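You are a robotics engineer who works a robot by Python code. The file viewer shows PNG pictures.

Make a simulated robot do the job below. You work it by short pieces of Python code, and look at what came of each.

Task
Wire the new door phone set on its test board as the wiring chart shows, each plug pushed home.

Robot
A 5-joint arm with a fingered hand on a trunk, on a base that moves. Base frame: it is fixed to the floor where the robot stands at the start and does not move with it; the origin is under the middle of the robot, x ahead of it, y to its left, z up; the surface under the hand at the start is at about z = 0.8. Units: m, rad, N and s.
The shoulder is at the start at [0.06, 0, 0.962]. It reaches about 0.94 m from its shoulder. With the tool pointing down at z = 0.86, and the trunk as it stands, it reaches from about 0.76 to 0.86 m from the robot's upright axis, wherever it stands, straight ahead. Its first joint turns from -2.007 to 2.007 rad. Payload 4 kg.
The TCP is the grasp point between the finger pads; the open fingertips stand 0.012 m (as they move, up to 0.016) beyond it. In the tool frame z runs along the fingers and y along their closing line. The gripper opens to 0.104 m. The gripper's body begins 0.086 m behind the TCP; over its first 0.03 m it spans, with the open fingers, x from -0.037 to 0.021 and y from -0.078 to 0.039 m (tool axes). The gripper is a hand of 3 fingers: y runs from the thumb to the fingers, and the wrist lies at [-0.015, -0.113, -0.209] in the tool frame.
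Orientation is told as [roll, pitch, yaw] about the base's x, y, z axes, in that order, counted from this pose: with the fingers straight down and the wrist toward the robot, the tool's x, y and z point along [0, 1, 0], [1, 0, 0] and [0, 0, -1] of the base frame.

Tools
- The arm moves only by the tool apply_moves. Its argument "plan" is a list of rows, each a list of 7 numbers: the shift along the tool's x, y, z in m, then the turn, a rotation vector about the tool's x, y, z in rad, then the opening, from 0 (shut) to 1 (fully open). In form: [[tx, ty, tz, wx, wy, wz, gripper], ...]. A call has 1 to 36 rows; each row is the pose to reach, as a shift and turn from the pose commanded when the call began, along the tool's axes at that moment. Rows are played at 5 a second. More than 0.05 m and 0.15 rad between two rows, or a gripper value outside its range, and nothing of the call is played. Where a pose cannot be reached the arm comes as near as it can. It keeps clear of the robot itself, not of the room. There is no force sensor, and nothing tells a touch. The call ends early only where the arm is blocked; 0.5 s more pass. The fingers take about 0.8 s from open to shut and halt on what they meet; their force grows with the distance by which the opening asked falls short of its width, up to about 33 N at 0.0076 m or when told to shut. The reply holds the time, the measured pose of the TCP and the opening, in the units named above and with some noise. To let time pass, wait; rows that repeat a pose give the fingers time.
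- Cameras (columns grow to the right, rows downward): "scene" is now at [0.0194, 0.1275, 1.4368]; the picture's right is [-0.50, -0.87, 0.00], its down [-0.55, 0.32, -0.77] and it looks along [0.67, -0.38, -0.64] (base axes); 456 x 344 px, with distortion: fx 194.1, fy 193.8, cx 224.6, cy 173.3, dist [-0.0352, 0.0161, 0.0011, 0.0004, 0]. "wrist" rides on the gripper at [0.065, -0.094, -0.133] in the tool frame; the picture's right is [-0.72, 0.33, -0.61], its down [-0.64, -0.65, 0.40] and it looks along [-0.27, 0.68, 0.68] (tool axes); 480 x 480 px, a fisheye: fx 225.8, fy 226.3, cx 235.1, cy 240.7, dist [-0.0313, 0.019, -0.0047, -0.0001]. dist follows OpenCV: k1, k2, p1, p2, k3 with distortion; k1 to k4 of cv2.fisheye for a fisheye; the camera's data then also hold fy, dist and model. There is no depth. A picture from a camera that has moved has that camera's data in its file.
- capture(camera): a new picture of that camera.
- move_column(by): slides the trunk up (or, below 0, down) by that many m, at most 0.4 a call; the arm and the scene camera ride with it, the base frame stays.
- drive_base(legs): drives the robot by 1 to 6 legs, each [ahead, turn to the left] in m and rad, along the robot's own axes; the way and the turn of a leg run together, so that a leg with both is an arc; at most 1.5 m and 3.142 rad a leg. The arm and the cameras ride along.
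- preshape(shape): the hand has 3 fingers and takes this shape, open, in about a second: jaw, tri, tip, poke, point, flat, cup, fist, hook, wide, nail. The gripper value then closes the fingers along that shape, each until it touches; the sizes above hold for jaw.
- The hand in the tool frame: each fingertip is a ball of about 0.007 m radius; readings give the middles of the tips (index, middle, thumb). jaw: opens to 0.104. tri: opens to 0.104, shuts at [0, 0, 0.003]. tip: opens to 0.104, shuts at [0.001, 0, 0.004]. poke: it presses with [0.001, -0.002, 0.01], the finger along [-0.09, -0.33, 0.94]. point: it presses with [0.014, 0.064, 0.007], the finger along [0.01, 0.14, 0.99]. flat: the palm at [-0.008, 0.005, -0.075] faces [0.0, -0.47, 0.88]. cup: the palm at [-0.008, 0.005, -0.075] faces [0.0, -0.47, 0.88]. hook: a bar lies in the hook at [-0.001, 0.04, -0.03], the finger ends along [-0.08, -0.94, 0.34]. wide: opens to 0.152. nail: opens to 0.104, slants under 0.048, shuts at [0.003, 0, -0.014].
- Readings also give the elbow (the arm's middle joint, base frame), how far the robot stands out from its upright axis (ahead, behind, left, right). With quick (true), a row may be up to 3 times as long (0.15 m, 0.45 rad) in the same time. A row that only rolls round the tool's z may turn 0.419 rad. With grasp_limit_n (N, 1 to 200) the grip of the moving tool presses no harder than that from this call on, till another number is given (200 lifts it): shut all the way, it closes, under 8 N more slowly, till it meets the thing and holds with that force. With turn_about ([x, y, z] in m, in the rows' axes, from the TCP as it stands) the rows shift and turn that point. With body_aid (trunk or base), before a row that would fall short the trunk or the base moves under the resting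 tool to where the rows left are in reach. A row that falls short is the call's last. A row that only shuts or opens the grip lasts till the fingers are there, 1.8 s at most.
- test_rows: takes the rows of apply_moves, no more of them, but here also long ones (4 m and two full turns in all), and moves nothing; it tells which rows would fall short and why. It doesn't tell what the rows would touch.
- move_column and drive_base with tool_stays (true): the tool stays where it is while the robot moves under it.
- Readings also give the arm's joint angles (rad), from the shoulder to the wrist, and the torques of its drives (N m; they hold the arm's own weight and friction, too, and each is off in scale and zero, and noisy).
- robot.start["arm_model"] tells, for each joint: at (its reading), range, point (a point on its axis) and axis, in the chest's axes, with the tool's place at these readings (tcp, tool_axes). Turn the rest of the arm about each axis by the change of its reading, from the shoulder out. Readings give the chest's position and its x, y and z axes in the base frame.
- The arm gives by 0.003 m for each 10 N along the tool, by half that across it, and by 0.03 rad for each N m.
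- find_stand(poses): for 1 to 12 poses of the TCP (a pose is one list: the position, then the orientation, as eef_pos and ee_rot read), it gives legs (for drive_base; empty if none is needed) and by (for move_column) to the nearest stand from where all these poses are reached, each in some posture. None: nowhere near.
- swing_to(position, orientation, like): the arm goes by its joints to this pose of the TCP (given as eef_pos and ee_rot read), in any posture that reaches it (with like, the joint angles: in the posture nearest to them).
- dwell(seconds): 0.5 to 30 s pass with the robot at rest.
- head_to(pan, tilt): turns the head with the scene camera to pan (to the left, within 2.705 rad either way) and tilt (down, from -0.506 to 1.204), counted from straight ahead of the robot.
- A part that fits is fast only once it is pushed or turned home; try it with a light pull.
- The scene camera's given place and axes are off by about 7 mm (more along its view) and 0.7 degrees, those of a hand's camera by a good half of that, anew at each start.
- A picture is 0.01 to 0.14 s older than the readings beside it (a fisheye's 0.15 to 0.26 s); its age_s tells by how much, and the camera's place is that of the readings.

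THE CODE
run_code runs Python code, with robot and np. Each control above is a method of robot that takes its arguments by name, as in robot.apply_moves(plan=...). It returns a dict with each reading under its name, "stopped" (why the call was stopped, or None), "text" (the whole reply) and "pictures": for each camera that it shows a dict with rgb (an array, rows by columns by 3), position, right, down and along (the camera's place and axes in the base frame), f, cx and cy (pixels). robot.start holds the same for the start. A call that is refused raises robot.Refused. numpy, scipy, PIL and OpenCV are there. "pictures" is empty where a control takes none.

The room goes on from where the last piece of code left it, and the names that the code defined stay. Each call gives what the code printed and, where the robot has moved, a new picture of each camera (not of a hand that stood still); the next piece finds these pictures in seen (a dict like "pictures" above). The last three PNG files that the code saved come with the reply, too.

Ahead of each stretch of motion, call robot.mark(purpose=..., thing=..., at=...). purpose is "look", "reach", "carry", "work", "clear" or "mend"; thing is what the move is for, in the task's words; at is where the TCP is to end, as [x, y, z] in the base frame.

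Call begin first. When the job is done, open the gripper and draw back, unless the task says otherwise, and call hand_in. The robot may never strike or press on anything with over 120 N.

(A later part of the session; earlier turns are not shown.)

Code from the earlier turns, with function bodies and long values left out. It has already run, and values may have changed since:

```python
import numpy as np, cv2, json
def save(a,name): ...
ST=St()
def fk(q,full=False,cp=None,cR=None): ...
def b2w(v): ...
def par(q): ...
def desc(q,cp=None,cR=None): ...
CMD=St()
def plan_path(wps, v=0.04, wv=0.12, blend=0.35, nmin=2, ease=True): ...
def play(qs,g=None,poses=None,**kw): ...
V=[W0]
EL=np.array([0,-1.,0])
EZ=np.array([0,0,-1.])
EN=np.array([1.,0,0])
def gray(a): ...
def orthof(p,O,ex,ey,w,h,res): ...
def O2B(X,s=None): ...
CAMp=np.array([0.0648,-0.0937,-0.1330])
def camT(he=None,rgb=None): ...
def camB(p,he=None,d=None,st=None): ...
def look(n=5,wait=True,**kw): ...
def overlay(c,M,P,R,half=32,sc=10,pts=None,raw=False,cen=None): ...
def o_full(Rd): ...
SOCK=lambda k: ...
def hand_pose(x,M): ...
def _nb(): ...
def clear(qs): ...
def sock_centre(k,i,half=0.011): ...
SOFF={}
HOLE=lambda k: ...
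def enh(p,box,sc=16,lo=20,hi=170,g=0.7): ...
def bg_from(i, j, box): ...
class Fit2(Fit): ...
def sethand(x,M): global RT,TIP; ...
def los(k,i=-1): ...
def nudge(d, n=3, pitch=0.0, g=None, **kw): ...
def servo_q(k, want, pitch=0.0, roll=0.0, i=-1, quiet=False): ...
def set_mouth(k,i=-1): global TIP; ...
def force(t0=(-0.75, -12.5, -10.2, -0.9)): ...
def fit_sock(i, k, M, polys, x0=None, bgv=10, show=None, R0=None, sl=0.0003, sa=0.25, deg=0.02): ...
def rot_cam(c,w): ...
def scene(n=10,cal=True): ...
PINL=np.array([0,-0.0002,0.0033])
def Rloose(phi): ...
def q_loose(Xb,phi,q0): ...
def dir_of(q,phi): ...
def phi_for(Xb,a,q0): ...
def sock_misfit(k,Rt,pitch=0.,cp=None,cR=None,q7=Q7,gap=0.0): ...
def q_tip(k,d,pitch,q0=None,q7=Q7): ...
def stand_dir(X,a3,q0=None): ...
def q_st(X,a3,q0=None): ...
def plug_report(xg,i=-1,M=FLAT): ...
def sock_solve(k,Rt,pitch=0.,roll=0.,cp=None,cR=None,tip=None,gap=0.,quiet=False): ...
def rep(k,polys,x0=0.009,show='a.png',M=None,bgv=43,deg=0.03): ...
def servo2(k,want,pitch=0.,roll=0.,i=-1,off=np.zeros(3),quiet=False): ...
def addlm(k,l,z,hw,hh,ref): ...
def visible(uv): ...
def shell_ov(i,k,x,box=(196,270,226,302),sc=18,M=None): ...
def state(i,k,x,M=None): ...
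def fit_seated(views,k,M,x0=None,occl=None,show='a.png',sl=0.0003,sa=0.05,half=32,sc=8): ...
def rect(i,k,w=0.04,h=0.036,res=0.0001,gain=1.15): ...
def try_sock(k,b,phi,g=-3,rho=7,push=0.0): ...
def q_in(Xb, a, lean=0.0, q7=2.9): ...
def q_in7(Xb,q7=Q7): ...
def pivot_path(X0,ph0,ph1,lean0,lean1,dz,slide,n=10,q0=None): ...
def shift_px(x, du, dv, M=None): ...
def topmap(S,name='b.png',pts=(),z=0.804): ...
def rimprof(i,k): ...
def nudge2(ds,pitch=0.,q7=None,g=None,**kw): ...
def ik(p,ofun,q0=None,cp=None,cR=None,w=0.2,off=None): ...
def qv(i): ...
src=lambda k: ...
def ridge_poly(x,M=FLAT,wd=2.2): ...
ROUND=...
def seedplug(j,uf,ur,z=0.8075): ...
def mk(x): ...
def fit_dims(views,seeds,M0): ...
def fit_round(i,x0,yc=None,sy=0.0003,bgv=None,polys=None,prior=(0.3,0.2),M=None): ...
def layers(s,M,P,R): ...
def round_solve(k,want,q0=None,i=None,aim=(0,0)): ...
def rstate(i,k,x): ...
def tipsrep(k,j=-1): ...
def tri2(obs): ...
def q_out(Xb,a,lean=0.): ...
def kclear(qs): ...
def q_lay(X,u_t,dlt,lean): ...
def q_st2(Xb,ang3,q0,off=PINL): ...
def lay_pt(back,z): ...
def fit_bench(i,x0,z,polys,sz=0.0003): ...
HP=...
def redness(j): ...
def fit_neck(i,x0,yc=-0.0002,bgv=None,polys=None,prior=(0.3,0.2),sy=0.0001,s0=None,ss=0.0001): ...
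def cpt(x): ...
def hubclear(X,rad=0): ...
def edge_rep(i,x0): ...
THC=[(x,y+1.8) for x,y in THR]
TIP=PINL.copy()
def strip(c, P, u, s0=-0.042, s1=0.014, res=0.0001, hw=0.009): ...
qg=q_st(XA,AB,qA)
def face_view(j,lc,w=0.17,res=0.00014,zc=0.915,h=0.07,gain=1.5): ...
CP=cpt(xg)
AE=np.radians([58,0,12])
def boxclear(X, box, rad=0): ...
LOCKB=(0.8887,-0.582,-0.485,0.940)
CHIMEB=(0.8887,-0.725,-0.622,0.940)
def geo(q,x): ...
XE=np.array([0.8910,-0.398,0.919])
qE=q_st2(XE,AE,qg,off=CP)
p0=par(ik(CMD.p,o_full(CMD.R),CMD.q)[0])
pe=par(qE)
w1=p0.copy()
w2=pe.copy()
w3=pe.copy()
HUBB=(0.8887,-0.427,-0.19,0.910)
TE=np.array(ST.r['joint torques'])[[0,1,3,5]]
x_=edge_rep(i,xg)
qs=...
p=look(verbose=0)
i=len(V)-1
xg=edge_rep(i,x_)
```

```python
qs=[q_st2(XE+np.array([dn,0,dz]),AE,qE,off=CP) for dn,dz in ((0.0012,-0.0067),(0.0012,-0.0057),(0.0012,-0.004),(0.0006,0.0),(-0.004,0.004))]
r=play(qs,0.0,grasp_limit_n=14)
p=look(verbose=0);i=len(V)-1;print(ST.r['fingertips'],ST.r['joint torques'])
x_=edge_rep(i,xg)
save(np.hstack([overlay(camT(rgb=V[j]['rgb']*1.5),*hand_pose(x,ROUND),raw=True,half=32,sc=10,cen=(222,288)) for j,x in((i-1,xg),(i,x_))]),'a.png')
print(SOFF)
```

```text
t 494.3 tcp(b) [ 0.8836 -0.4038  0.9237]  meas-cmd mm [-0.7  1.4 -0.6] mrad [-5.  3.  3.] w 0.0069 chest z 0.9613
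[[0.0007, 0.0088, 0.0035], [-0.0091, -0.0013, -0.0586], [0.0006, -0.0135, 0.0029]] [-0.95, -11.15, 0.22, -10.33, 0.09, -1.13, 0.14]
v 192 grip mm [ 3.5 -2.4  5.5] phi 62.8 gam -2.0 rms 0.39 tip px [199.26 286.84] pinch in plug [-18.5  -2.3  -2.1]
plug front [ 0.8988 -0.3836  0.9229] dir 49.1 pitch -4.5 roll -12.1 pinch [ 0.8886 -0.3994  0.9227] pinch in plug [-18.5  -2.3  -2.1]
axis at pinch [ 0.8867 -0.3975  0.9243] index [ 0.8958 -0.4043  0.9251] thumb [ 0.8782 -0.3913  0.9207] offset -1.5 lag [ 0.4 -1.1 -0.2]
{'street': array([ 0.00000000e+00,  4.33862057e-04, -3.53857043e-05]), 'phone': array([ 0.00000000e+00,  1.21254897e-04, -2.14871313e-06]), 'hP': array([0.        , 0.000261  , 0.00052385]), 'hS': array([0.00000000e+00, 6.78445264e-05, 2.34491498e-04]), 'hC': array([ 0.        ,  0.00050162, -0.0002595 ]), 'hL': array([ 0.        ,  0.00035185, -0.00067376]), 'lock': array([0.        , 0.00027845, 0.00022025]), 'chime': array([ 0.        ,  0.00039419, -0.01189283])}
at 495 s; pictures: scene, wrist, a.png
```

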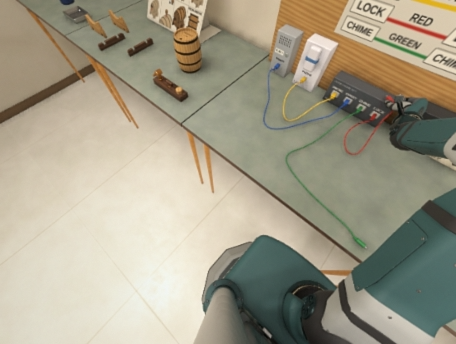

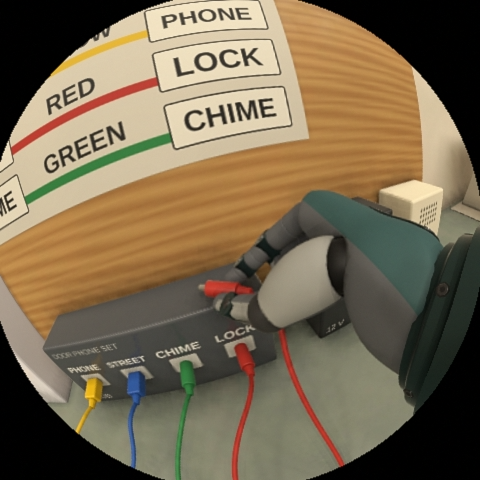

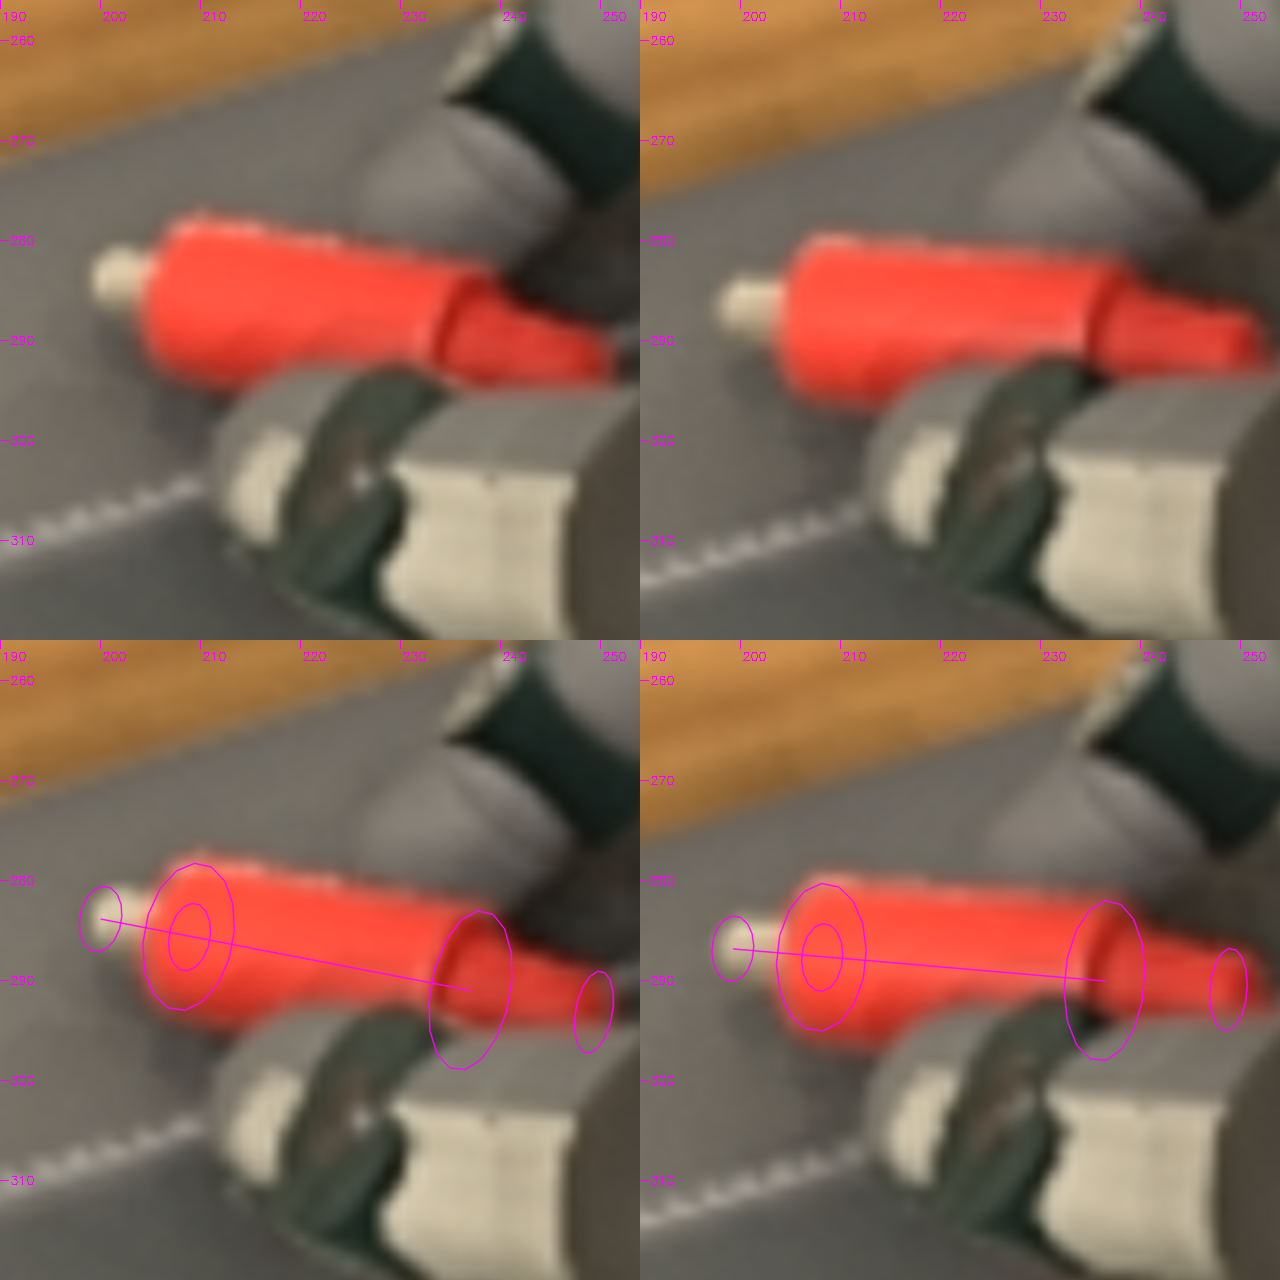

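```python
x180=edge_rep(180,x_)
save(np.vstack([np.hstack([enh(V[j],(192,258,262,318),sc=9,lo=0,hi=200) for j in js]) for js in ((179,180),(191,192))]),'a.png')
xg=x_.copy();sethand(xg,ROUND)
qe=round_solve('lock',-EN*0.012+np.array([0,-0.0003,0.0008]));pe=par(qe);p0=par(ik(CMD.p,o_full(CMD.R),CMD.q)[0]);print(desc(qe))
geo(qe,xg)
w1=p0.copy();w1[:3]+=b2w(np.array([-0.05,-0.018,0.0]));w1[4]+=0.25;w1[3]+=0.06
w2=pe.copy();w2[:3]+=b2w(np.array([-0.016,0.016,0.010]));w2[4]-=0.15
qs=plan_path([w1,w2,pe],v=0.022,wv=0.13,blend=0.3);print(len(qs));clear(qs);kclear(qs)
tips=np.array([O2B(fk(q)[0]+fk(q)[1]@TIP) for q in qs]);print(tips.round(3))
print('tip to hub',(boxclear(tips,HUBB,0.003)*1e3).round(0),'to lock',(boxclear(tips,LOCKB,0.003)*1e3).round(0))
print('hand to lock',[round(1e3*boxclear(O2B(fk(q)[0]+HP@fk(q)[1].T),LOCKB).min()) for q in qs])
```

```text
v 180 grip mm [ 3.4 -2.   4.8] phi 62.7 gam -2.7 rms 0.41 tip px [200.17 286.07] pinch in plug [-17.8  -1.9  -2.3]
plug front [ 0.8978 -0.3718  0.9222] dir 49.5 pitch -4.3 roll -12.2 pinch [ 0.888  -0.3869  0.9217] pinch in plug [-17.8  -1.9  -2.3]
axis at pinch [ 0.8863 -0.3853  0.9236] index [ 0.8965 -0.3922  0.9245] thumb [ 0.8766 -0.3793  0.9196] offset -1.6 lag [1.2 0.2 1.1]
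q [ 0.01   0.563  1.872 -0.113  2.363] e 0.0000 over bench 16
q [ 0.01  0.56  1.87 -0.11  2.36] tcp [ 0.842 -0.537  0.849] tilt 65.7 ytilt -55.7 ydir -87.1 wrist [ 0.645 -0.543  0.983] elbow [ 0.386 -0.532  1.228] cam [ 0.749 -0.583  0.991]
  tip [ 0.8768 -0.5342  0.8512]
  front [ 0.8675 -0.5342  0.8512]
  pinch [ 0.8489 -0.5341  0.8512]
  back [ 0.8413 -0.5341  0.8512]
  boot [ 0.8311 -0.5341  0.8512]
  index [ 0.8497 -0.5392  0.841 ]
  middle [ 0.7897 -0.5509  0.8587]
  thumb [ 0.8484 -0.5268  0.8595]
14
over bench mm [116. 118. 115. 106.  95.  84.  74.  64.  55.  46.  37.  28.  20.  16.] to face mm [-10.   9.  25.  31.  35.  37.  40.  42.  45.  46.  47.  45.  37.  33.]
to knob mm [50. 59. 57. 54. 54. 50. 48. 51. 56. 59. 61. 57. 49. 45.]
[[ 0.896 -0.381  0.923]
 [ 0.878 -0.389  0.924]
 [ 0.864 -0.399  0.923]
 [ 0.86  -0.411  0.919]
 [ 0.859 -0.424  0.912]
 [ 0.859 -0.437  0.905]
 [ 0.86  -0.45   0.898]
 [ 0.86  -0.463  0.891]
 [ 0.86  -0.477  0.883]
 [ 0.861 -0.49   0.875]
 [ 0.861 -0.504  0.867]
 [ 0.864 -0.518  0.859]
 [ 0.872 -0.529  0.854]
 [ 0.877 -0.534  0.851]]
tip to hub [ 10.  15.  25.  27.  27.  28.  34.  43.  54.  66.  79.  91. 100. 105.] to lock [101.  93.  86.  76.  65.  54.  43.  33.  27.  25.  24.  22.  13.   9.]
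hand to lock [24, 31, 45, 41, 40, 40, 40, 42, 45, 46, 46, 45, 37, 33]
at 495 s; pictures: a.png
```

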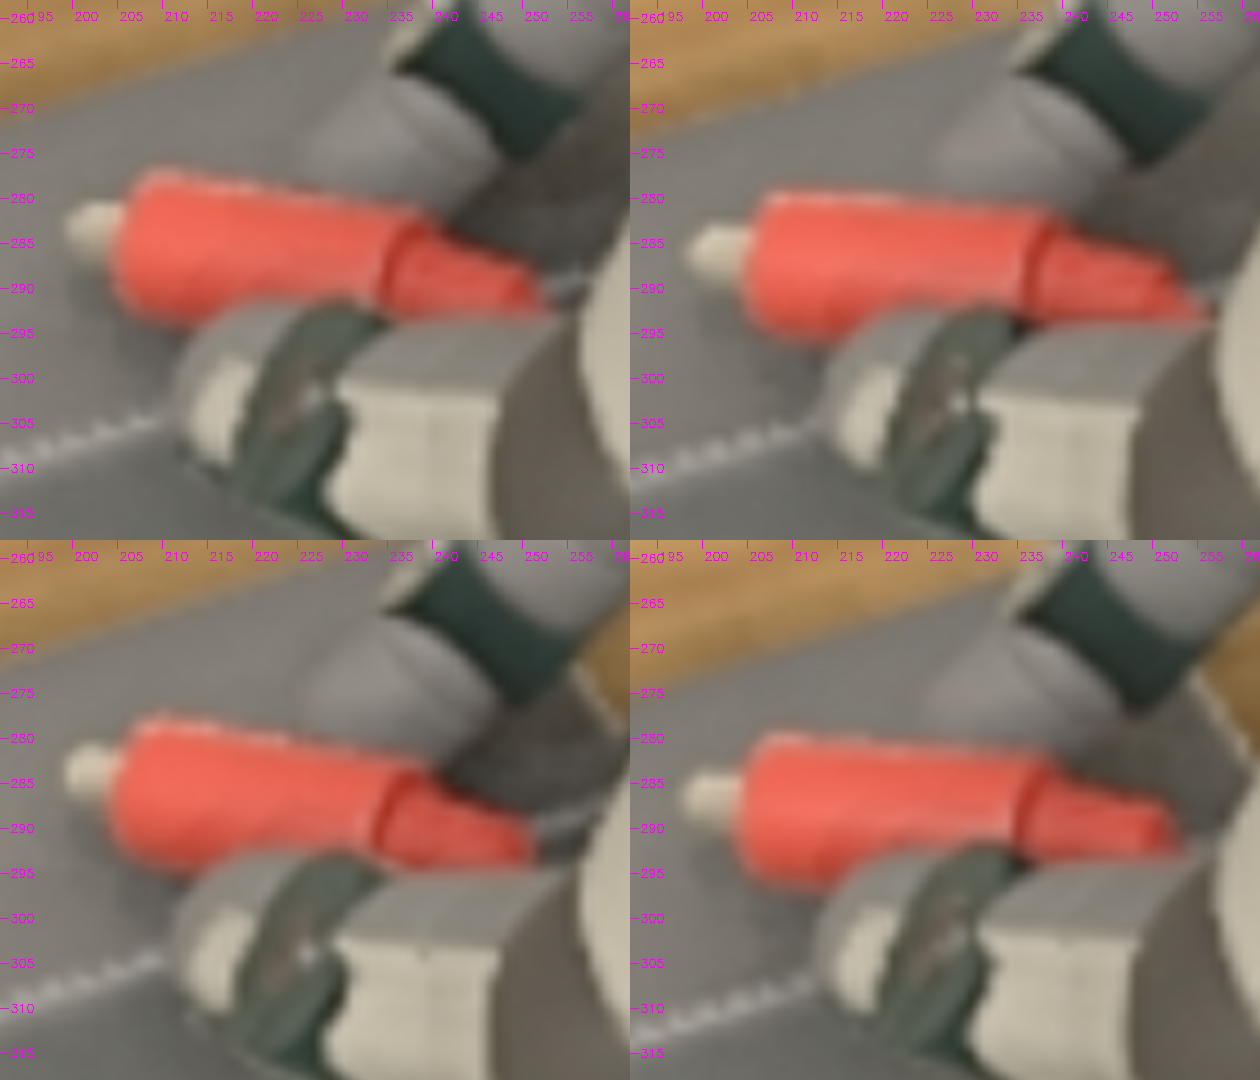

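```python
robot.mark(purpose='carry',thing='red plug to the LOCK unit',at=list(map(float,fk(qe)[0])))
r=play(qs,0.0)
p=look(verbose=1);i=len(V)-1;print(ST.r['fingertips']);iK=i
T0=np.array(ST.r['joint torques'])[[0,1,3,5]];print('T0',T0)
x_=fit_round(i,xg,yc=-0.0023,sy=0.0001,polys=[THC])
d,L=rstate(i,'lock',x_);tipsrep('lock')
for j in (i,187,188,189):
    try: print(j,[np.round(a,4) for a in sock_centre('lock',j,half=0.007)])
    except Exception as e: print(e)
print(HOLE('lock'))
save(overlay(camT(rgb=p['rgb']*1.3),*hand_pose(x_,ROUND),raw=True,cen=(215,287),half=36,sc=9),'a.png')
save(np.hstack([rect(j,'lock',w=0.04,h=0.036,res=0.0001,gain=1.0) for j in (i,187,188)]),'b.png')
```

```text
t 498.0 tcp(b) [ 0.8413 -0.5346  0.8487]  meas-cmd mm [-0.2  2.7 -0. ] mrad [-0.  2.  3.] w 0.0077 chest z 0.9613
he [-2.9 -1.5  2.9 -1.6  5.2  2.8  0.8  1.9  3.   0. ] +- [0.2 0.1 0.3 0.4 0.4 0.4] planes [0.8888 0.9473] [0.5 0.5] sock z 0.8500 stand 1 [ 0.6  0.6 11.5]
 v 193 2 rms 0.01 d [-0.8  0.2  0.2  0.1 -0.1 -0.2]
[[0.0007, 0.0088, 0.0035], [-0.0091, -0.0013, -0.0586], [0.0006, -0.0135, 0.0029]]
T0 [ -0.9  -10.85  -9.61  -0.92]
v 193 grip mm [ 3.2 -2.3  5.5] phi 56.3 gam 3.5 rms 1.51 tip px [197.13 287.11] pinch in plug [-18.7  -1.9  -1.5]
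tip-hole [-13.42   0.84   4.3 ] yaw -2.1 pitch up 8.1 off los [ 5.74 -9.9 ] los [ 1.    0.37 -1.06] hole px [188.25 283.54] tip px [197.13 287.11] pinch-hole [-40.8   2.   -2. ]
PINL [-40.8   2.   -2. ] index [-39.9  -3.5  -9.1] thumb [-41.3   8.9   9.4] line left of axis 2.1 lag [ 0.9 -1.7 -0.3]
193 [array([ 0.8888, -0.5333,  0.8501]), np.float64(5.6684), np.float64(5.4146)]
187 [array([ 0.8888, -0.5335,  0.8501]), np.float64(5.6774), np.float64(5.4186)]
188 [array([ 0.8888, -0.5334,  0.8504]), np.float64(5.3844), np.float64(5.2119)]
189 [array([ 0.8888, -0.5334,  0.8504]), np.float64(5.4285), np.float64(5.4043)]
[ 0.88877039 -0.53388959  0.85039694]
at 498 s; pictures: scene, wrist, a.png, b.png
```

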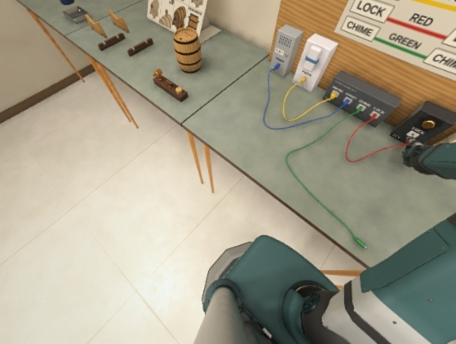

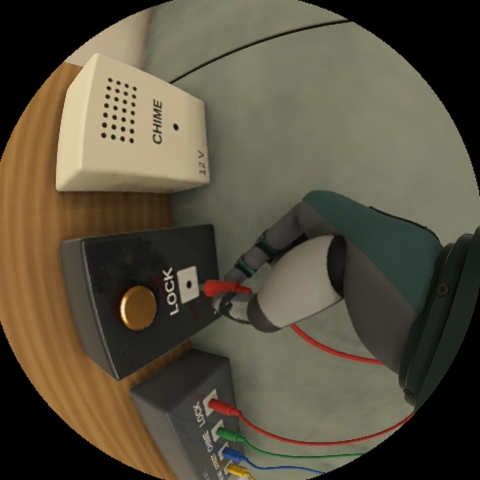

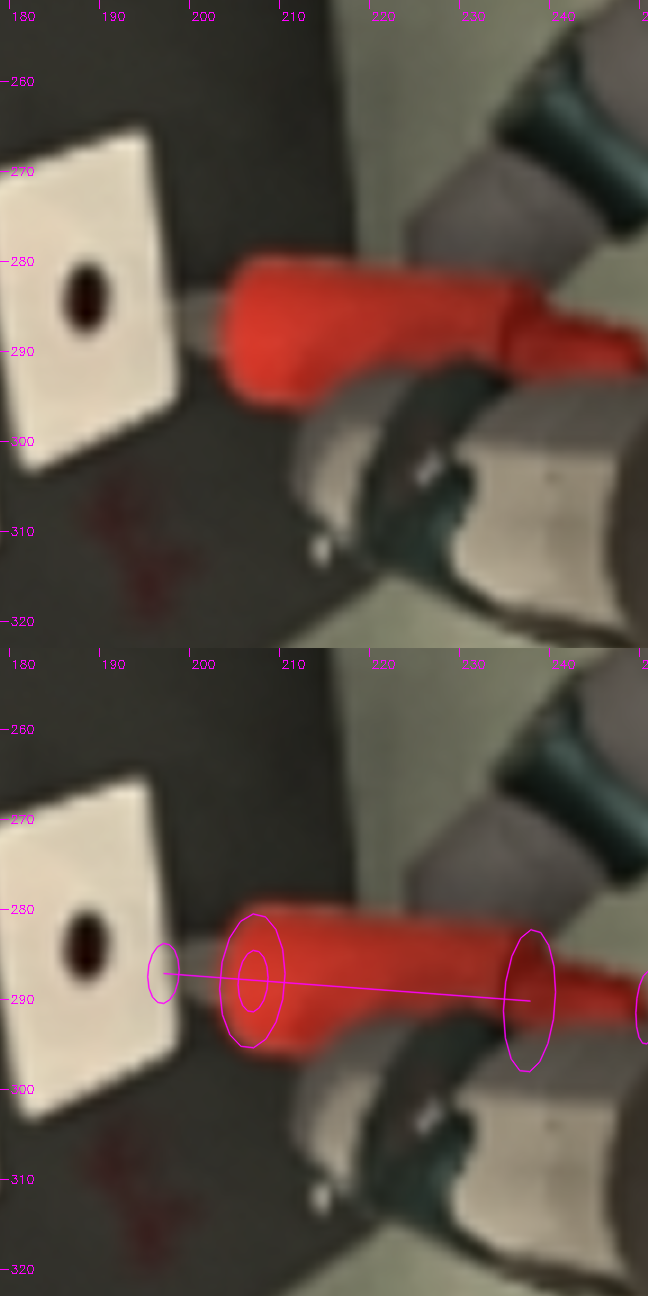

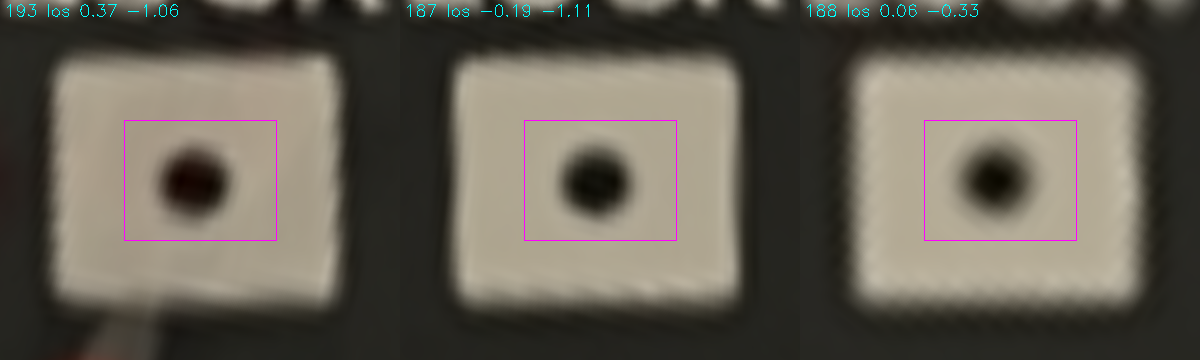

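```python
def hole_centre(k,i,half=0.006):
    c=camB(V[i]);X=HOLE(k);im,_=orthof(c,X,EL,EZ,2*half,2*half,0.0002);g=gray(im);w=np.clip((np.percentile(g,85)*0.5+g.min()*0.5-g)/(np.percentile(g,85)-g.min())*3+0.5,0,1)
    H,W=g.shape;yy,xx=np.mgrid[:H,:W];mx=(w*xx).sum()/w.sum();my=(w*yy).sum()/w.sum()
    return X+EL*(mx-W//2)*0.0002+EZ*(my-H//2)*0.0002
for k in ('lock','chime'):
    for j in (187,188,189,193): print(k,j,hole_centre(k,j).round(4),los(k,j).round(2))
SOFF['lock']=hole_centre('lock',193)-SOCK('lock');SOFF['lock'][0]=0
for bgv in (187,188):
    x_=fit_round(iK,xg,yc=-0.0023,sy=0.0001,polys=[THC],bgv=bgv);rstate(iK,'lock',x_)
print('edge fit');rstate(iK,'lock',xg)
for j in (181,182,183):
    print(j);rstate(j,'hL',x180)
save(np.vstack([np.hstack([enh(V[j],(182,262,252,312),sc=9,lo=0,hi=200) for j in js]) for js in ((180,181),(192,193))]),'a.png')
```

```text
lock 187 [ 0.8888 -0.5335  0.8501] [ 1.   -0.19 -1.11]
lock 188 [ 0.8888 -0.5334  0.8504] [ 1.    0.06 -0.33]
lock 189 [ 0.8888 -0.5334  0.8504] [ 1.    0.09 -0.27]
lock 193 [ 0.8888 -0.5333  0.8501] [ 1.    0.37 -1.06]
chime 187 [ 0.8888 -0.6733  0.8501] [ 1.   -1.26 -1.11]
chime 188 [ 0.8888 -0.6731  0.8505] [ 1.   -0.37 -0.33]
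chime 189 [ 0.8888 -0.6731  0.8505] [ 1.   -0.37 -0.27]
chime 193 [ 0.8888 -0.6739  0.8503] [ 1.   -0.7  -1.06]
v 193 grip mm [ 3.6 -2.3  5.7] phi 61.1 gam -1.4 rms 0.48 tip px [198.56 286.46] pinch in plug [-18.8  -2.2  -2. ]
tip-hole [-12.74   0.48   1.98] yaw -0.9 pitch up 1.4 off los [  5.2  -11.55] los [ 1.    0.37 -1.06] hole px [188.6  284.12] tip px [198.56 286.46] pinch-hole [-40.8   1.3  -1.7]
v 193 grip mm [ 3.6 -2.3  5.7] phi 60.7 gam -1.3 rms 0.49 tip px [198.48 286.44] pinch in plug [-18.8  -2.2  -1.9]
tip-hole [-12.74   0.44   2.06] yaw -1.1 pitch up 1.7 off los [  5.15 -11.46] los [ 1.    0.37 -1.06] hole px [188.6  284.12] tip px [198.48 286.44] pinch-hole [-40.8   1.3  -1.7]
edge fit
tip-hole [-12.94   0.96   1.39] yaw 0.2 pitch up -0.1 off los [  5.75 -12.35] los [ 1.    0.37 -1.06] hole px [188.6  284.12] tip px [199.25 286.84] pinch-hole [-40.8   1.3  -1.7]
181
tip-hole [-9.6   1.3  -1.16] yaw 2.7 pitch up -5.3 off los [  7.72 -12.8 ] los [ 1.    0.67 -1.21] hole px [189.74 284.26] tip px [200.17 286.07] pinch-hole [-36.8   1.3  -1.3]
182
tip-hole [-0.89  1.22 -0.44] yaw 2.8 pitch up -5.3 off los [ 1.87 -1.62] los [ 1.    0.73 -1.32] hole px [198.72 284.87] tip px [200.17 286.07] pinch-hole [-28.1   1.2  -0.6]
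183
tip-hole [ 0.88  0.56 -2.59] yaw 2.9 pitch up -5.5 off los [-0.1  -1.42] los [ 1.    0.75 -1.33] hole px [199.3  286.93] tip px [200.17 286.07] pinch-hole [-26.4   0.5  -2.7]
at 498 s; pictures: a.png
```

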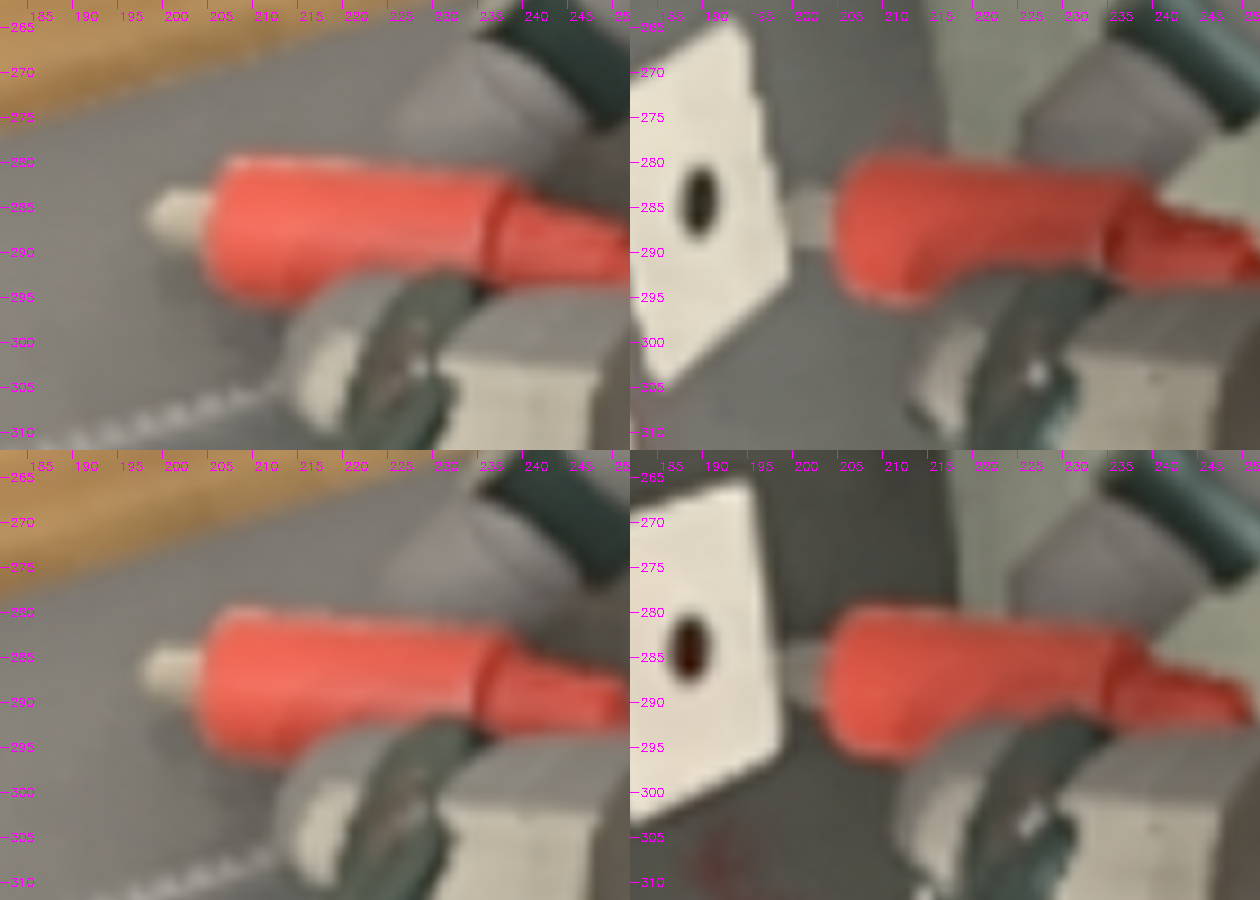

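```python
import io,contextlib
def scan_phi(i,x0,yc,bgv=None,polys=None,phis=(54,56,58,60,62,64)):
    out={}
    for ph in phis:
        x=x0.copy();x[3]=np.radians(ph)
        x=fit_round(i,x,yc=yc,sy=0.0001,polys=polys or [THC],bgv=bgv,prior=(0.002,0.3));out[ph]=x
    return out
S180=scan_phi(180,x180,-0.0020);print();S192=scan_phi(192,xg,-0.0023);print()
S193=scan_phi(193,xg,-0.0023,bgv=187);print()
for ph in (56,58,60,62):
    print(ph);rstate(183,'hL',S180[ph]);rstate(193,'lock',S192[ph])
```

```text
v 180 grip mm [ 2.8 -2.   4.3] phi 54.0 gam 3.4 rms 0.44 tip px [197.96 285.93] pinch in plug [-17.5  -1.6  -1.7]
v 180 grip mm [ 2.9 -2.   4.3] phi 56.0 gam 2.0 rms 0.39 tip px [198.48 285.97] pinch in plug [-17.5  -1.7  -1.8]
v 180 grip mm [ 2.9 -2.   4.3] phi 58.0 gam 0.9 rms 0.36 tip px [199.05 286.14] pinch in plug [-17.4  -1.8  -2. ]
v 180 grip mm [ 3.1 -2.   4.4] phi 60.0 gam -0.4 rms 0.38 tip px [199.55 286.2 ] pinch in plug [-17.5  -1.8  -2.1]
v 180 grip mm [ 3.3 -2.   4.6] phi 62.0 gam -1.8 rms 0.41 tip px [199.98 286.22] pinch in plug [-17.6  -1.9  -2.3]
v 180 grip mm [ 3.5 -2.   4.9] phi 64.0 gam -3.3 rms 0.43 tip px [200.43 286.22] pinch in plug [-17.9  -2.   -2.4]

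v 192 grip mm [ 2.9 -2.3  5.1] phi 54.0 gam 4.2 rms 0.42 tip px [197.05 286.73] pinch in plug [-18.3  -1.9  -1.3]
v 192 grip mm [ 3.  -2.3  5.2] phi 56.0 gam 2.9 rms 0.38 tip px [197.54 286.83] pinch in plug [-18.3  -1.9  -1.4]
v 192 grip mm [ 3.  -2.3  5.3] phi 58.0 gam 1.7 rms 0.35 tip px [198.08 286.97] pinch in plug [-18.3  -2.   -1.5]
v 192 grip mm [ 3.2 -2.3  5.4] phi 60.0 gam 0.3 rms 0.36 tip px [198.6  287.02] pinch in plug [-18.4  -2.1  -1.7]
v 192 grip mm [ 3.4 -2.3  5.5] phi 62.0 gam -1.1 rms 0.39 tip px [199.04 286.97] pinch in plug [-18.5  -2.2  -2. ]
v 192 grip mm [ 3.6 -2.3  5.8] phi 64.0 gam -2.5 rms 0.42 tip px [199.49 287.05] pinch in plug [-18.7  -2.3  -2.1]

v 193 grip mm [ 3.1 -2.3  5.4] phi 54.0 gam 2.6 rms 0.55 tip px [197.   285.98] pinch in plug [-18.6  -1.9  -1.3]
v 193 grip mm [ 3.3 -2.3  5.5] phi 56.0 gam 1.6 rms 0.52 tip px [197.38 286.16] pinch in plug [-18.7  -2.   -1.5]
v 193 grip mm [ 3.4 -2.3  5.5] phi 58.0 gam 0.6 rms 0.51 tip px [197.78 286.33] pinch in plug [-18.7  -2.1  -1.8]
v 193 grip mm [ 3.5 -2.3  5.7] phi 60.0 gam -0.9 rms 0.49 tip px [198.35 286.37] pinch in plug [-18.8  -2.2  -1.9]
v 193 grip mm [ 3.7 -2.3  5.8] phi 62.0 gam -2.0 rms 0.49 tip px [198.79 286.49] pinch in plug [-18.8  -2.2  -2.1]
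v 193 grip mm [ 3.9 -2.3  6. ] phi 64.0 gam -3.3 rms 0.50 tip px [199.27 286.57] pinch in plug [-19.   -2.3  -2.3]

56
tip-hole [ 0.36 -1.01  0.36] yaw -1.2 pitch up 1.6 off los [-1.28  0.83] los [ 1.    0.75 -1.33] hole px [199.3  286.93] tip px [198.48 285.97] pinch-hole [-26.4   0.5  -2.7]
tip-hole [-1.373e+01  1.000e-02  4.440e+00] yaw -2.7 pitch up 7.8 off los [  5.09 -10.13] los [ 1.    0.37 -1.06] hole px [188.6  284.12] tip px [197.54 286.83] pinch-hole [-40.8   1.3  -1.7]
58
tip-hole [ 0.4  -0.48 -0.41] yaw 0.1 pitch up -0.3 off los [-0.78  0.12] los [ 1.    0.75 -1.33] hole px [199.3  286.93] tip px [199.05 286.14] pinch-hole [-26.4   0.5  -2.7]
tip-hole [-13.54   0.4    3.57] yaw -1.7 pitch up 5.7 off los [  5.41 -10.8 ] los [ 1.    0.37 -1.06] hole px [188.6  284.12] tip px [198.08 286.97] pinch-hole [-40.8   1.3  -1.7]
60
tip-hole [ 0.53 -0.01 -1.24] yaw 1.4 pitch up -2.3 off los [-0.41 -0.54] los [ 1.    0.75 -1.33] hole px [199.3  286.93] tip px [199.55 286.2 ] pinch-hole [-26.4   0.5  -2.7]
tip-hole [-13.29   0.72   2.65] yaw -0.8 pitch up 3.4 off los [  5.64 -11.46] los [ 1.    0.37 -1.06] hole px [188.6  284.12] tip px [198.6  287.02] pinch-hole [-40.8   1.3  -1.7]
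62
tip-hole [ 0.73  0.44 -2.09] yaw 2.6 pitch up -4.4 off los [-0.11 -1.11] los [ 1.    0.75 -1.33] hole px [199.3  286.93] tip px [199.98 286.22] pinch-hole [-26.4   0.5  -2.7]
tip-hole [-13.05   0.94   1.81] yaw 0.0 pitch up 1.1 off los [  5.77 -12.04] los [ 1.    0.37 -1.06] hole px [188.6  284.12] tip px [199.04 286.97] pinch-hole [-40.8   1.3  -1.7]
at 498 s; pictures: none, as the robot has not moved
```

```python
xg=0.6*S192[58]+0.4*S192[60];xg[:3]=0.6*xg[:3]+0.4*S193[58][:3];xg[4]=0.6*xg[4]+0.4*np.radians(0.0);sethand(xg,ROUND);rstate(iK,'lock',xg)
q0=ik(CMD.p,o_full(CMD.R),CMD.q)[0]
q1=round_solve('lock',np.array([-0.002,-0.0002,0.0002]),q0=q0,i=iK);print(q0.round(3))
qs=[q0+(q1-q0)*s for s in (0.25,0.6,0.88,1)];clear(qs)
print(np.array([O2B(fk(q)[0]+fk(q)[1]@TIP)-HOLE('lock') for q in qs]).round(4))
robot.mark(purpose='work',thing='red plug into the LOCK unit',at=list(map(float,fk(q1)[0]+b2w(EN*0.011))))
r=play(qs,0.0)
p=look(verbose=0);i=len(V)-1
d,L=rstate(i,'lock',xg);print(force(T0),ST.r['fingertips']);tipsrep('lock')
x_=fit_round(i,xg,yc=-0.0023,sy=0.0001,bgv=187,polys=[THC],prior=(0.01,0.2));rstate(i,'lock',x_);sethand(xg,ROUND)
save(shell_ov(i,'lock',xg,box=(186,272,246,302),M=ROUND),'b.png')
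```

```text
tip-hole [-13.29   0.34   3.1 ] yaw -1.6 pitch up 4.4 off los [  5.27 -11.  ] los [ 1.    0.37 -1.06] hole px [188.6  284.12] tip px [198.2  286.73] pinch-hole [-40.8   1.3  -1.7]
q [0.014 0.584 1.78  0.034 2.319] e 0.0000 over bench 20
[ 0.01   0.563  1.872 -0.113  2.363]
over bench mm [17. 18. 19. 20.] to face mm [30. 26. 23. 22.]
[[-0.0093 -0.0016  0.002 ]
 [-0.0053 -0.0018  0.0009]
 [-0.0023 -0.002   0.0002]
 [-0.0011 -0.0021 -0.    ]]
t 499.6 tcp(b) [ 0.8516 -0.5379  0.8487]  meas-cmd mm [-1.   1.   0.5] mrad [ 5. -1. -1.] w 0.0077 chest z 0.9613
tip-hole [-2.26 -0.72 -0.17] yaw -0.3 pitch up 0.2 off los [ 0.29 -3.19] los [ 1.    0.45 -1.34] hole px [195.94 287.4 ] tip px [198.2  286.73] pinch-hole [-30.   -0.4  -3. ]
[-0.6 -0.5  0.2] [[0.0007, 0.0088, 0.0035], [-0.0091, -0.0013, -0.0586], [0.0006, -0.0135, 0.0029]]
PINL [-30.   -0.4  -3. ] index [-29.6  -6.1 -10. ] thumb [-29.9   6.8   8.3] line left of axis 0.8 lag [ 1.1 -1.4  0.2]
v 194 grip mm [ 3.3 -2.3  5.6] phi 58.7 gam 0.0 rms 0.54 tip px [198.15 286.46] pinch in plug [-18.6  -2.1  -1.6]
tip-hole [-2.06 -0.87 -0.41] yaw -0.7 pitch up -0.2 off los [ 0.05 -3.16] los [ 1.    0.45 -1.34] hole px [195.94 287.4 ] tip px [198.15 286.46] pinch-hole [-30.   -0.4  -3. ]
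at 500 s; pictures: scene, wrist, b.png
```

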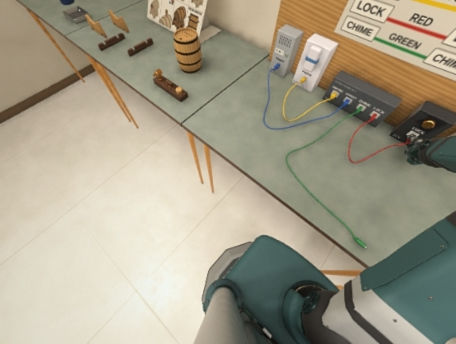

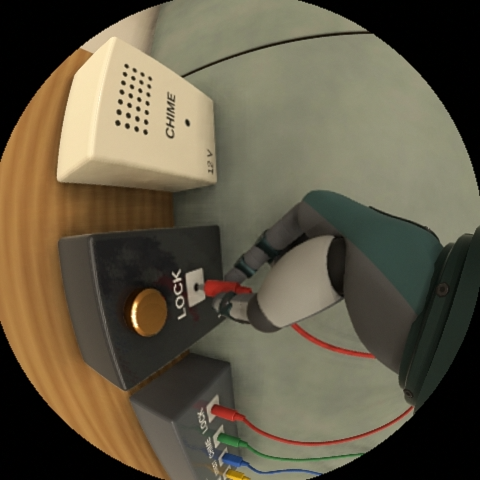

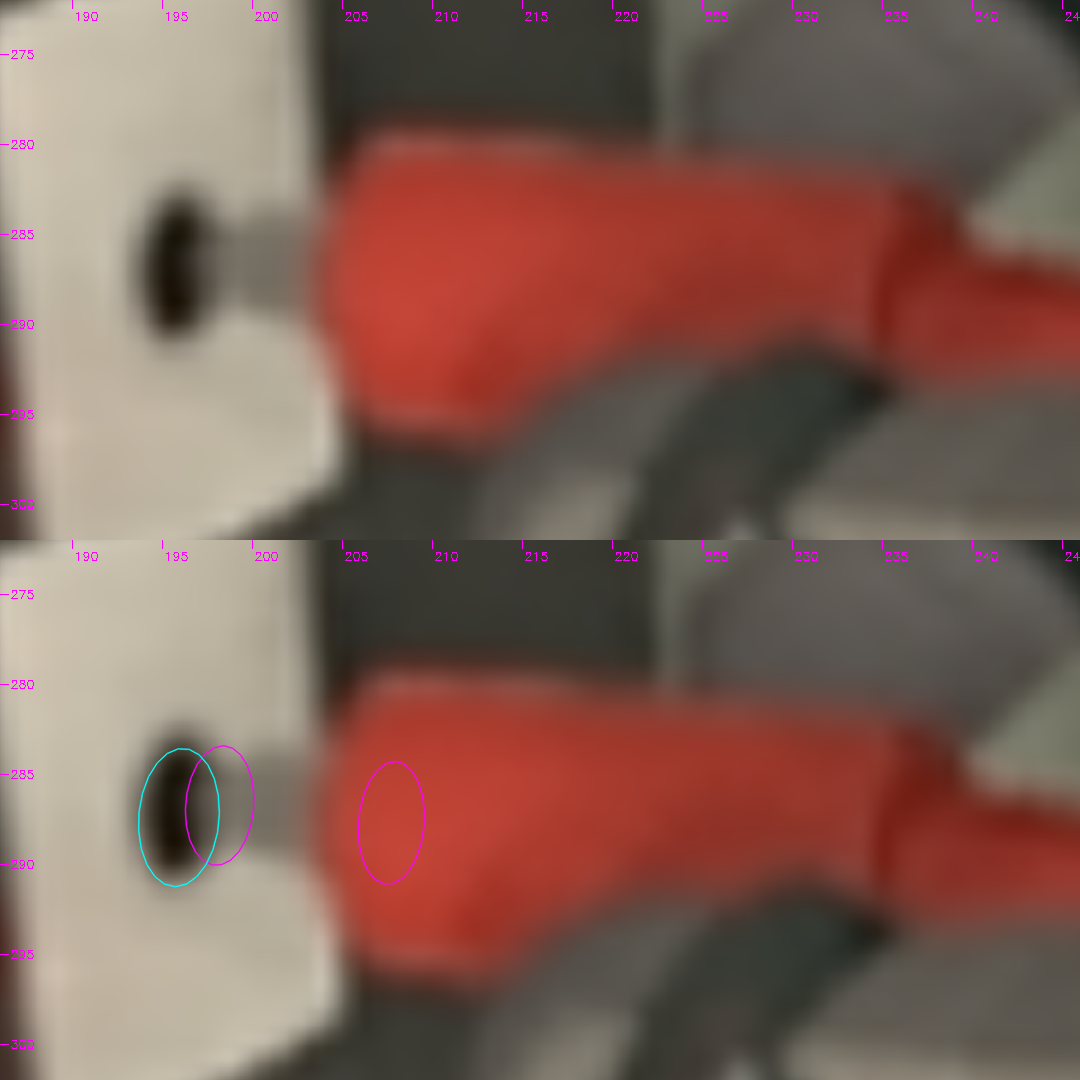

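```python
r=nudge2(np.array([[1.0,0.5,0.1],[2.4,0.6,0.1],[3.6,0.6,0.1],[4.5,0.6,0.1]])*1e-3,g=0.0)
p=look(verbose=0,free=False,wait=False);i=len(V)-1
d,L=rstate(i,'lock',xg);print(force(T0),ST.r['fingertips']);tipsrep('lock')
xk=fit_sock(i,'lock',ROUND,[THC],x0=[0.002,0,0,0,0,0],bgv=187,show='a.png',sl=0.0004)
x_=fit_round(i,xg,yc=-0.0023,sy=0.0001,bgv=187,polys=[THC],prior=(0.02,0.2))
```

```text
t 501.4 tcp(b) [ 0.8557 -0.5387  0.8478]  meas-cmd mm [-1.4 -0.4 -0.5] mrad [-0. -1. -2.] w 0.0076 chest z 0.9613
tip-hole [ 2.   -2.08 -0.36] yaw -0.3 pitch up 0.0 off los [-3.03  2.44] los [ 1.    0.48 -1.4 ] hole px [200.2  289.48] tip px [198.2  286.73] pinch-hole [-25.8  -1.8  -3. ]
[ 1.  -0.8  0.7] [[0.0007, 0.0088, 0.0035], [-0.0091, -0.0013, -0.0586], [0.0006, -0.0135, 0.0029]]
PINL [-25.8  -1.8  -3. ] index [-25.4  -7.5 -10. ] thumb [-25.6   5.4   8.2] line left of axis -0.3 lag [1.4 0.6 0.4]
v 195 depth 1.6 off l,z [-0.6  0. ] roll,pitch(+down),yaw [ 0.  -1.   2.8] rms 0.55 pinch in plug [-17.3  -1.5  -0.9] pinch-hole [-24.9  -1.   -1.9]
v 195 grip mm [ 2.6 -2.3  5.4] phi 59.0 gam 4.0 rms 0.55 tip px [198.08 288.54] pinch in plug [-18.3  -1.9  -1.2]
at 501 s; pictures: scene, wrist, a.png
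```

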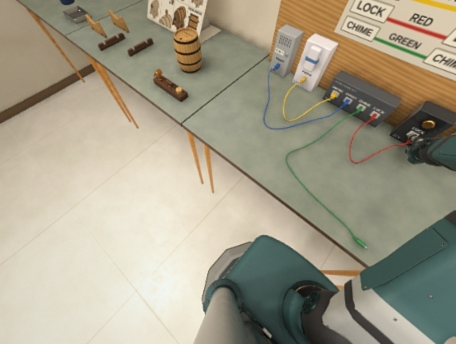

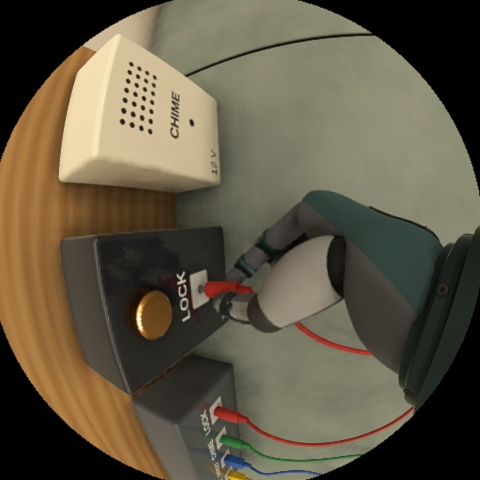

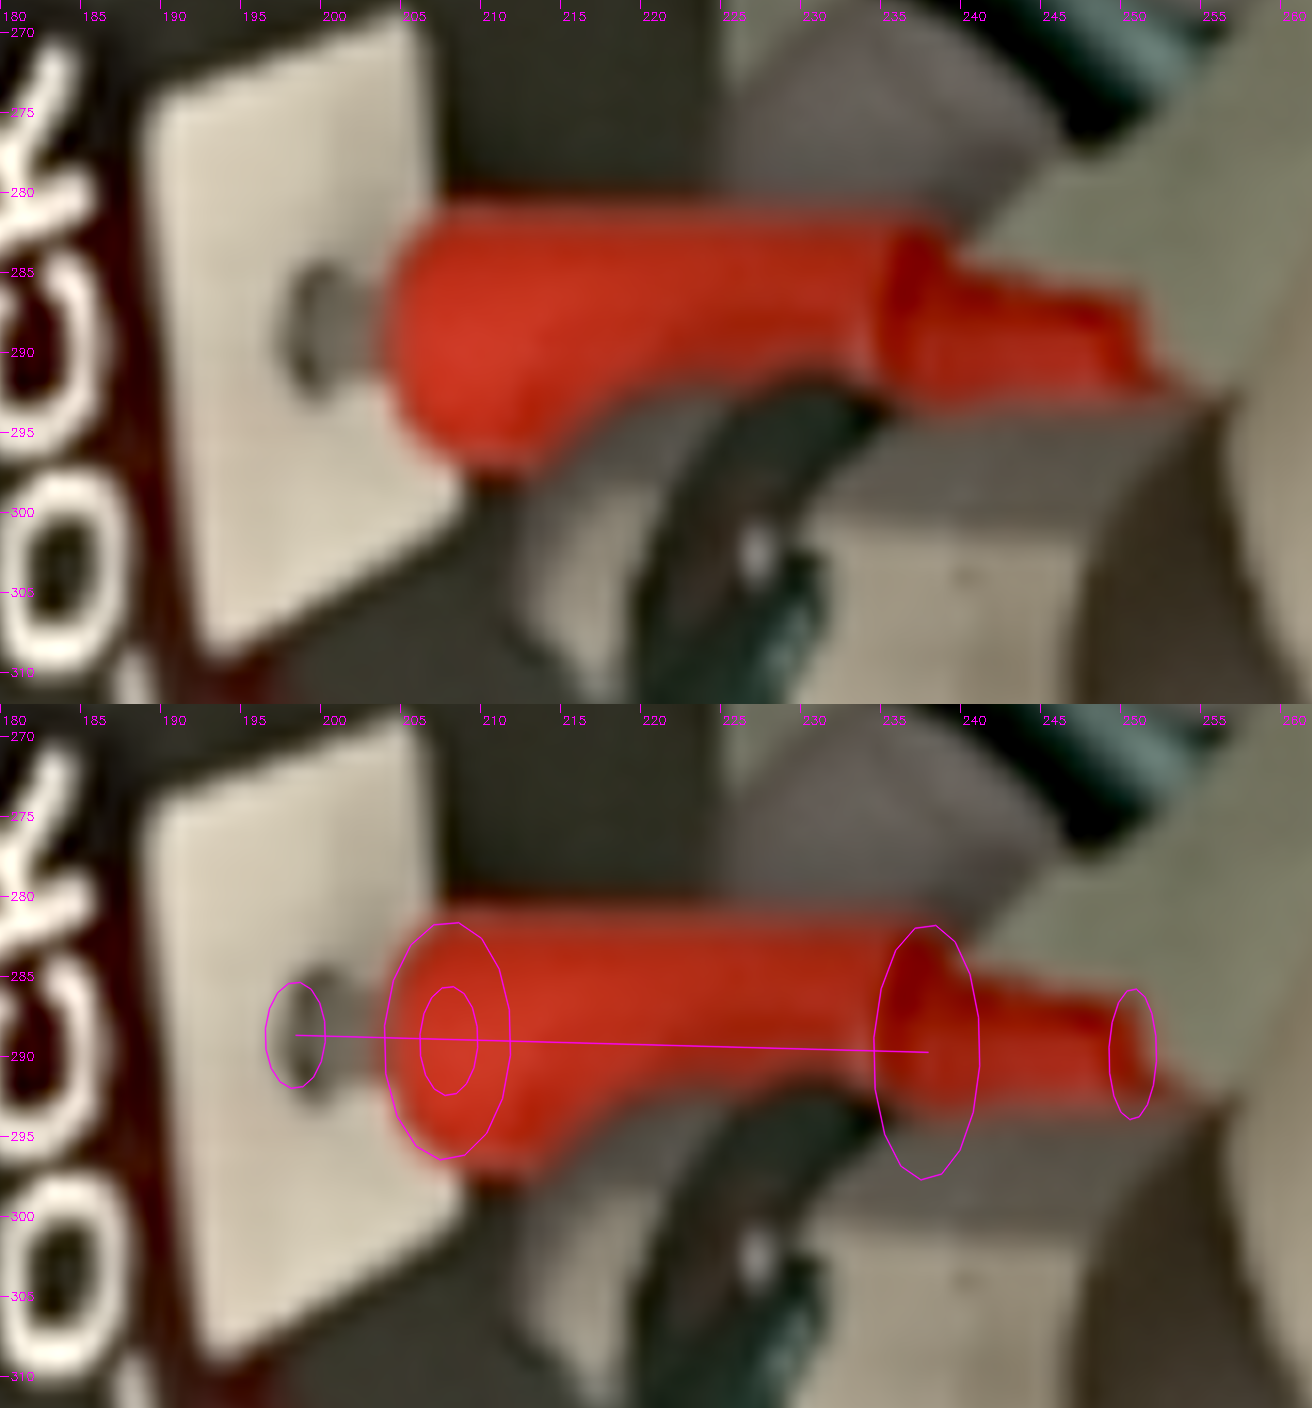

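```python
TIP=PINL.copy()
r=nudge2(np.array([[0.2,1.6,0.2],[0.9,2.3,0.4],[2.6,2.3,0.6],[4.6,2.2,0.7]])*1e-3,g=0.0,grasp_limit_n=20)
p=look(verbose=0,free=False,wait=False);i=len(V)-1
print(force(T0),ST.r['fingertips']);tipsrep('lock')
xk=fit_sock(i,'lock',ROUND,[THC],x0=[0.004,0,0,0,0,0],bgv=187,show='a.png',sl=0.0001)
for j in (183,184,185): tipsrep('hL',j)
```

```text
t 502.5 tcp(b) [ 0.8599 -0.5365  0.8493]  meas-cmd mm [-1.8 -0.3  0.3] mrad [ 4.  6. -3.] w 0.0068 chest z 0.9614
[7.  0.8 1.1] [[0.0007, 0.0088, 0.0035], [-0.0087, -0.0022, -0.0597], [0.0008, -0.0121, 0.002]]
PINL [-23.1   0.   -1.9] index [-22.7  -5.6  -8.9] thumb [-23.6   5.8   8.6] line left of axis 0.2 lag [ 3.3  0.9 -0.1]
v 196 depth 3.4 off l,z [0. 0.] roll,pitch(+down),yaw [-0.  -0.2  1.9] rms 0.58 pinch in plug [-16.3  -0.7  -1.5] pinch-hole [-22.2   0.8  -0.7]
PINL [-26.4   0.5  -2.7] index [-25.7  -4.4 -11.8] thumb [-27.1   4.1   9.8] line left of axis 0.3 lag [ 1.4 -0.5  0.5]
PINL [-21.7  -0.2  -2.1] index [-21.   -5.1 -11.2] thumb [-23.    4.1  10.1] line left of axis -0.2 lag [3.  0.3 0.8]
PINL [-15.5   0.7  -1.1] index [-14.9  -4.2 -10.2] thumb [-18.1   4.3   8.9] line left of axis 0.3 lag [6.8 0.1 0.5]
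at 503 s; pictures: scene, wrist, a.png
```

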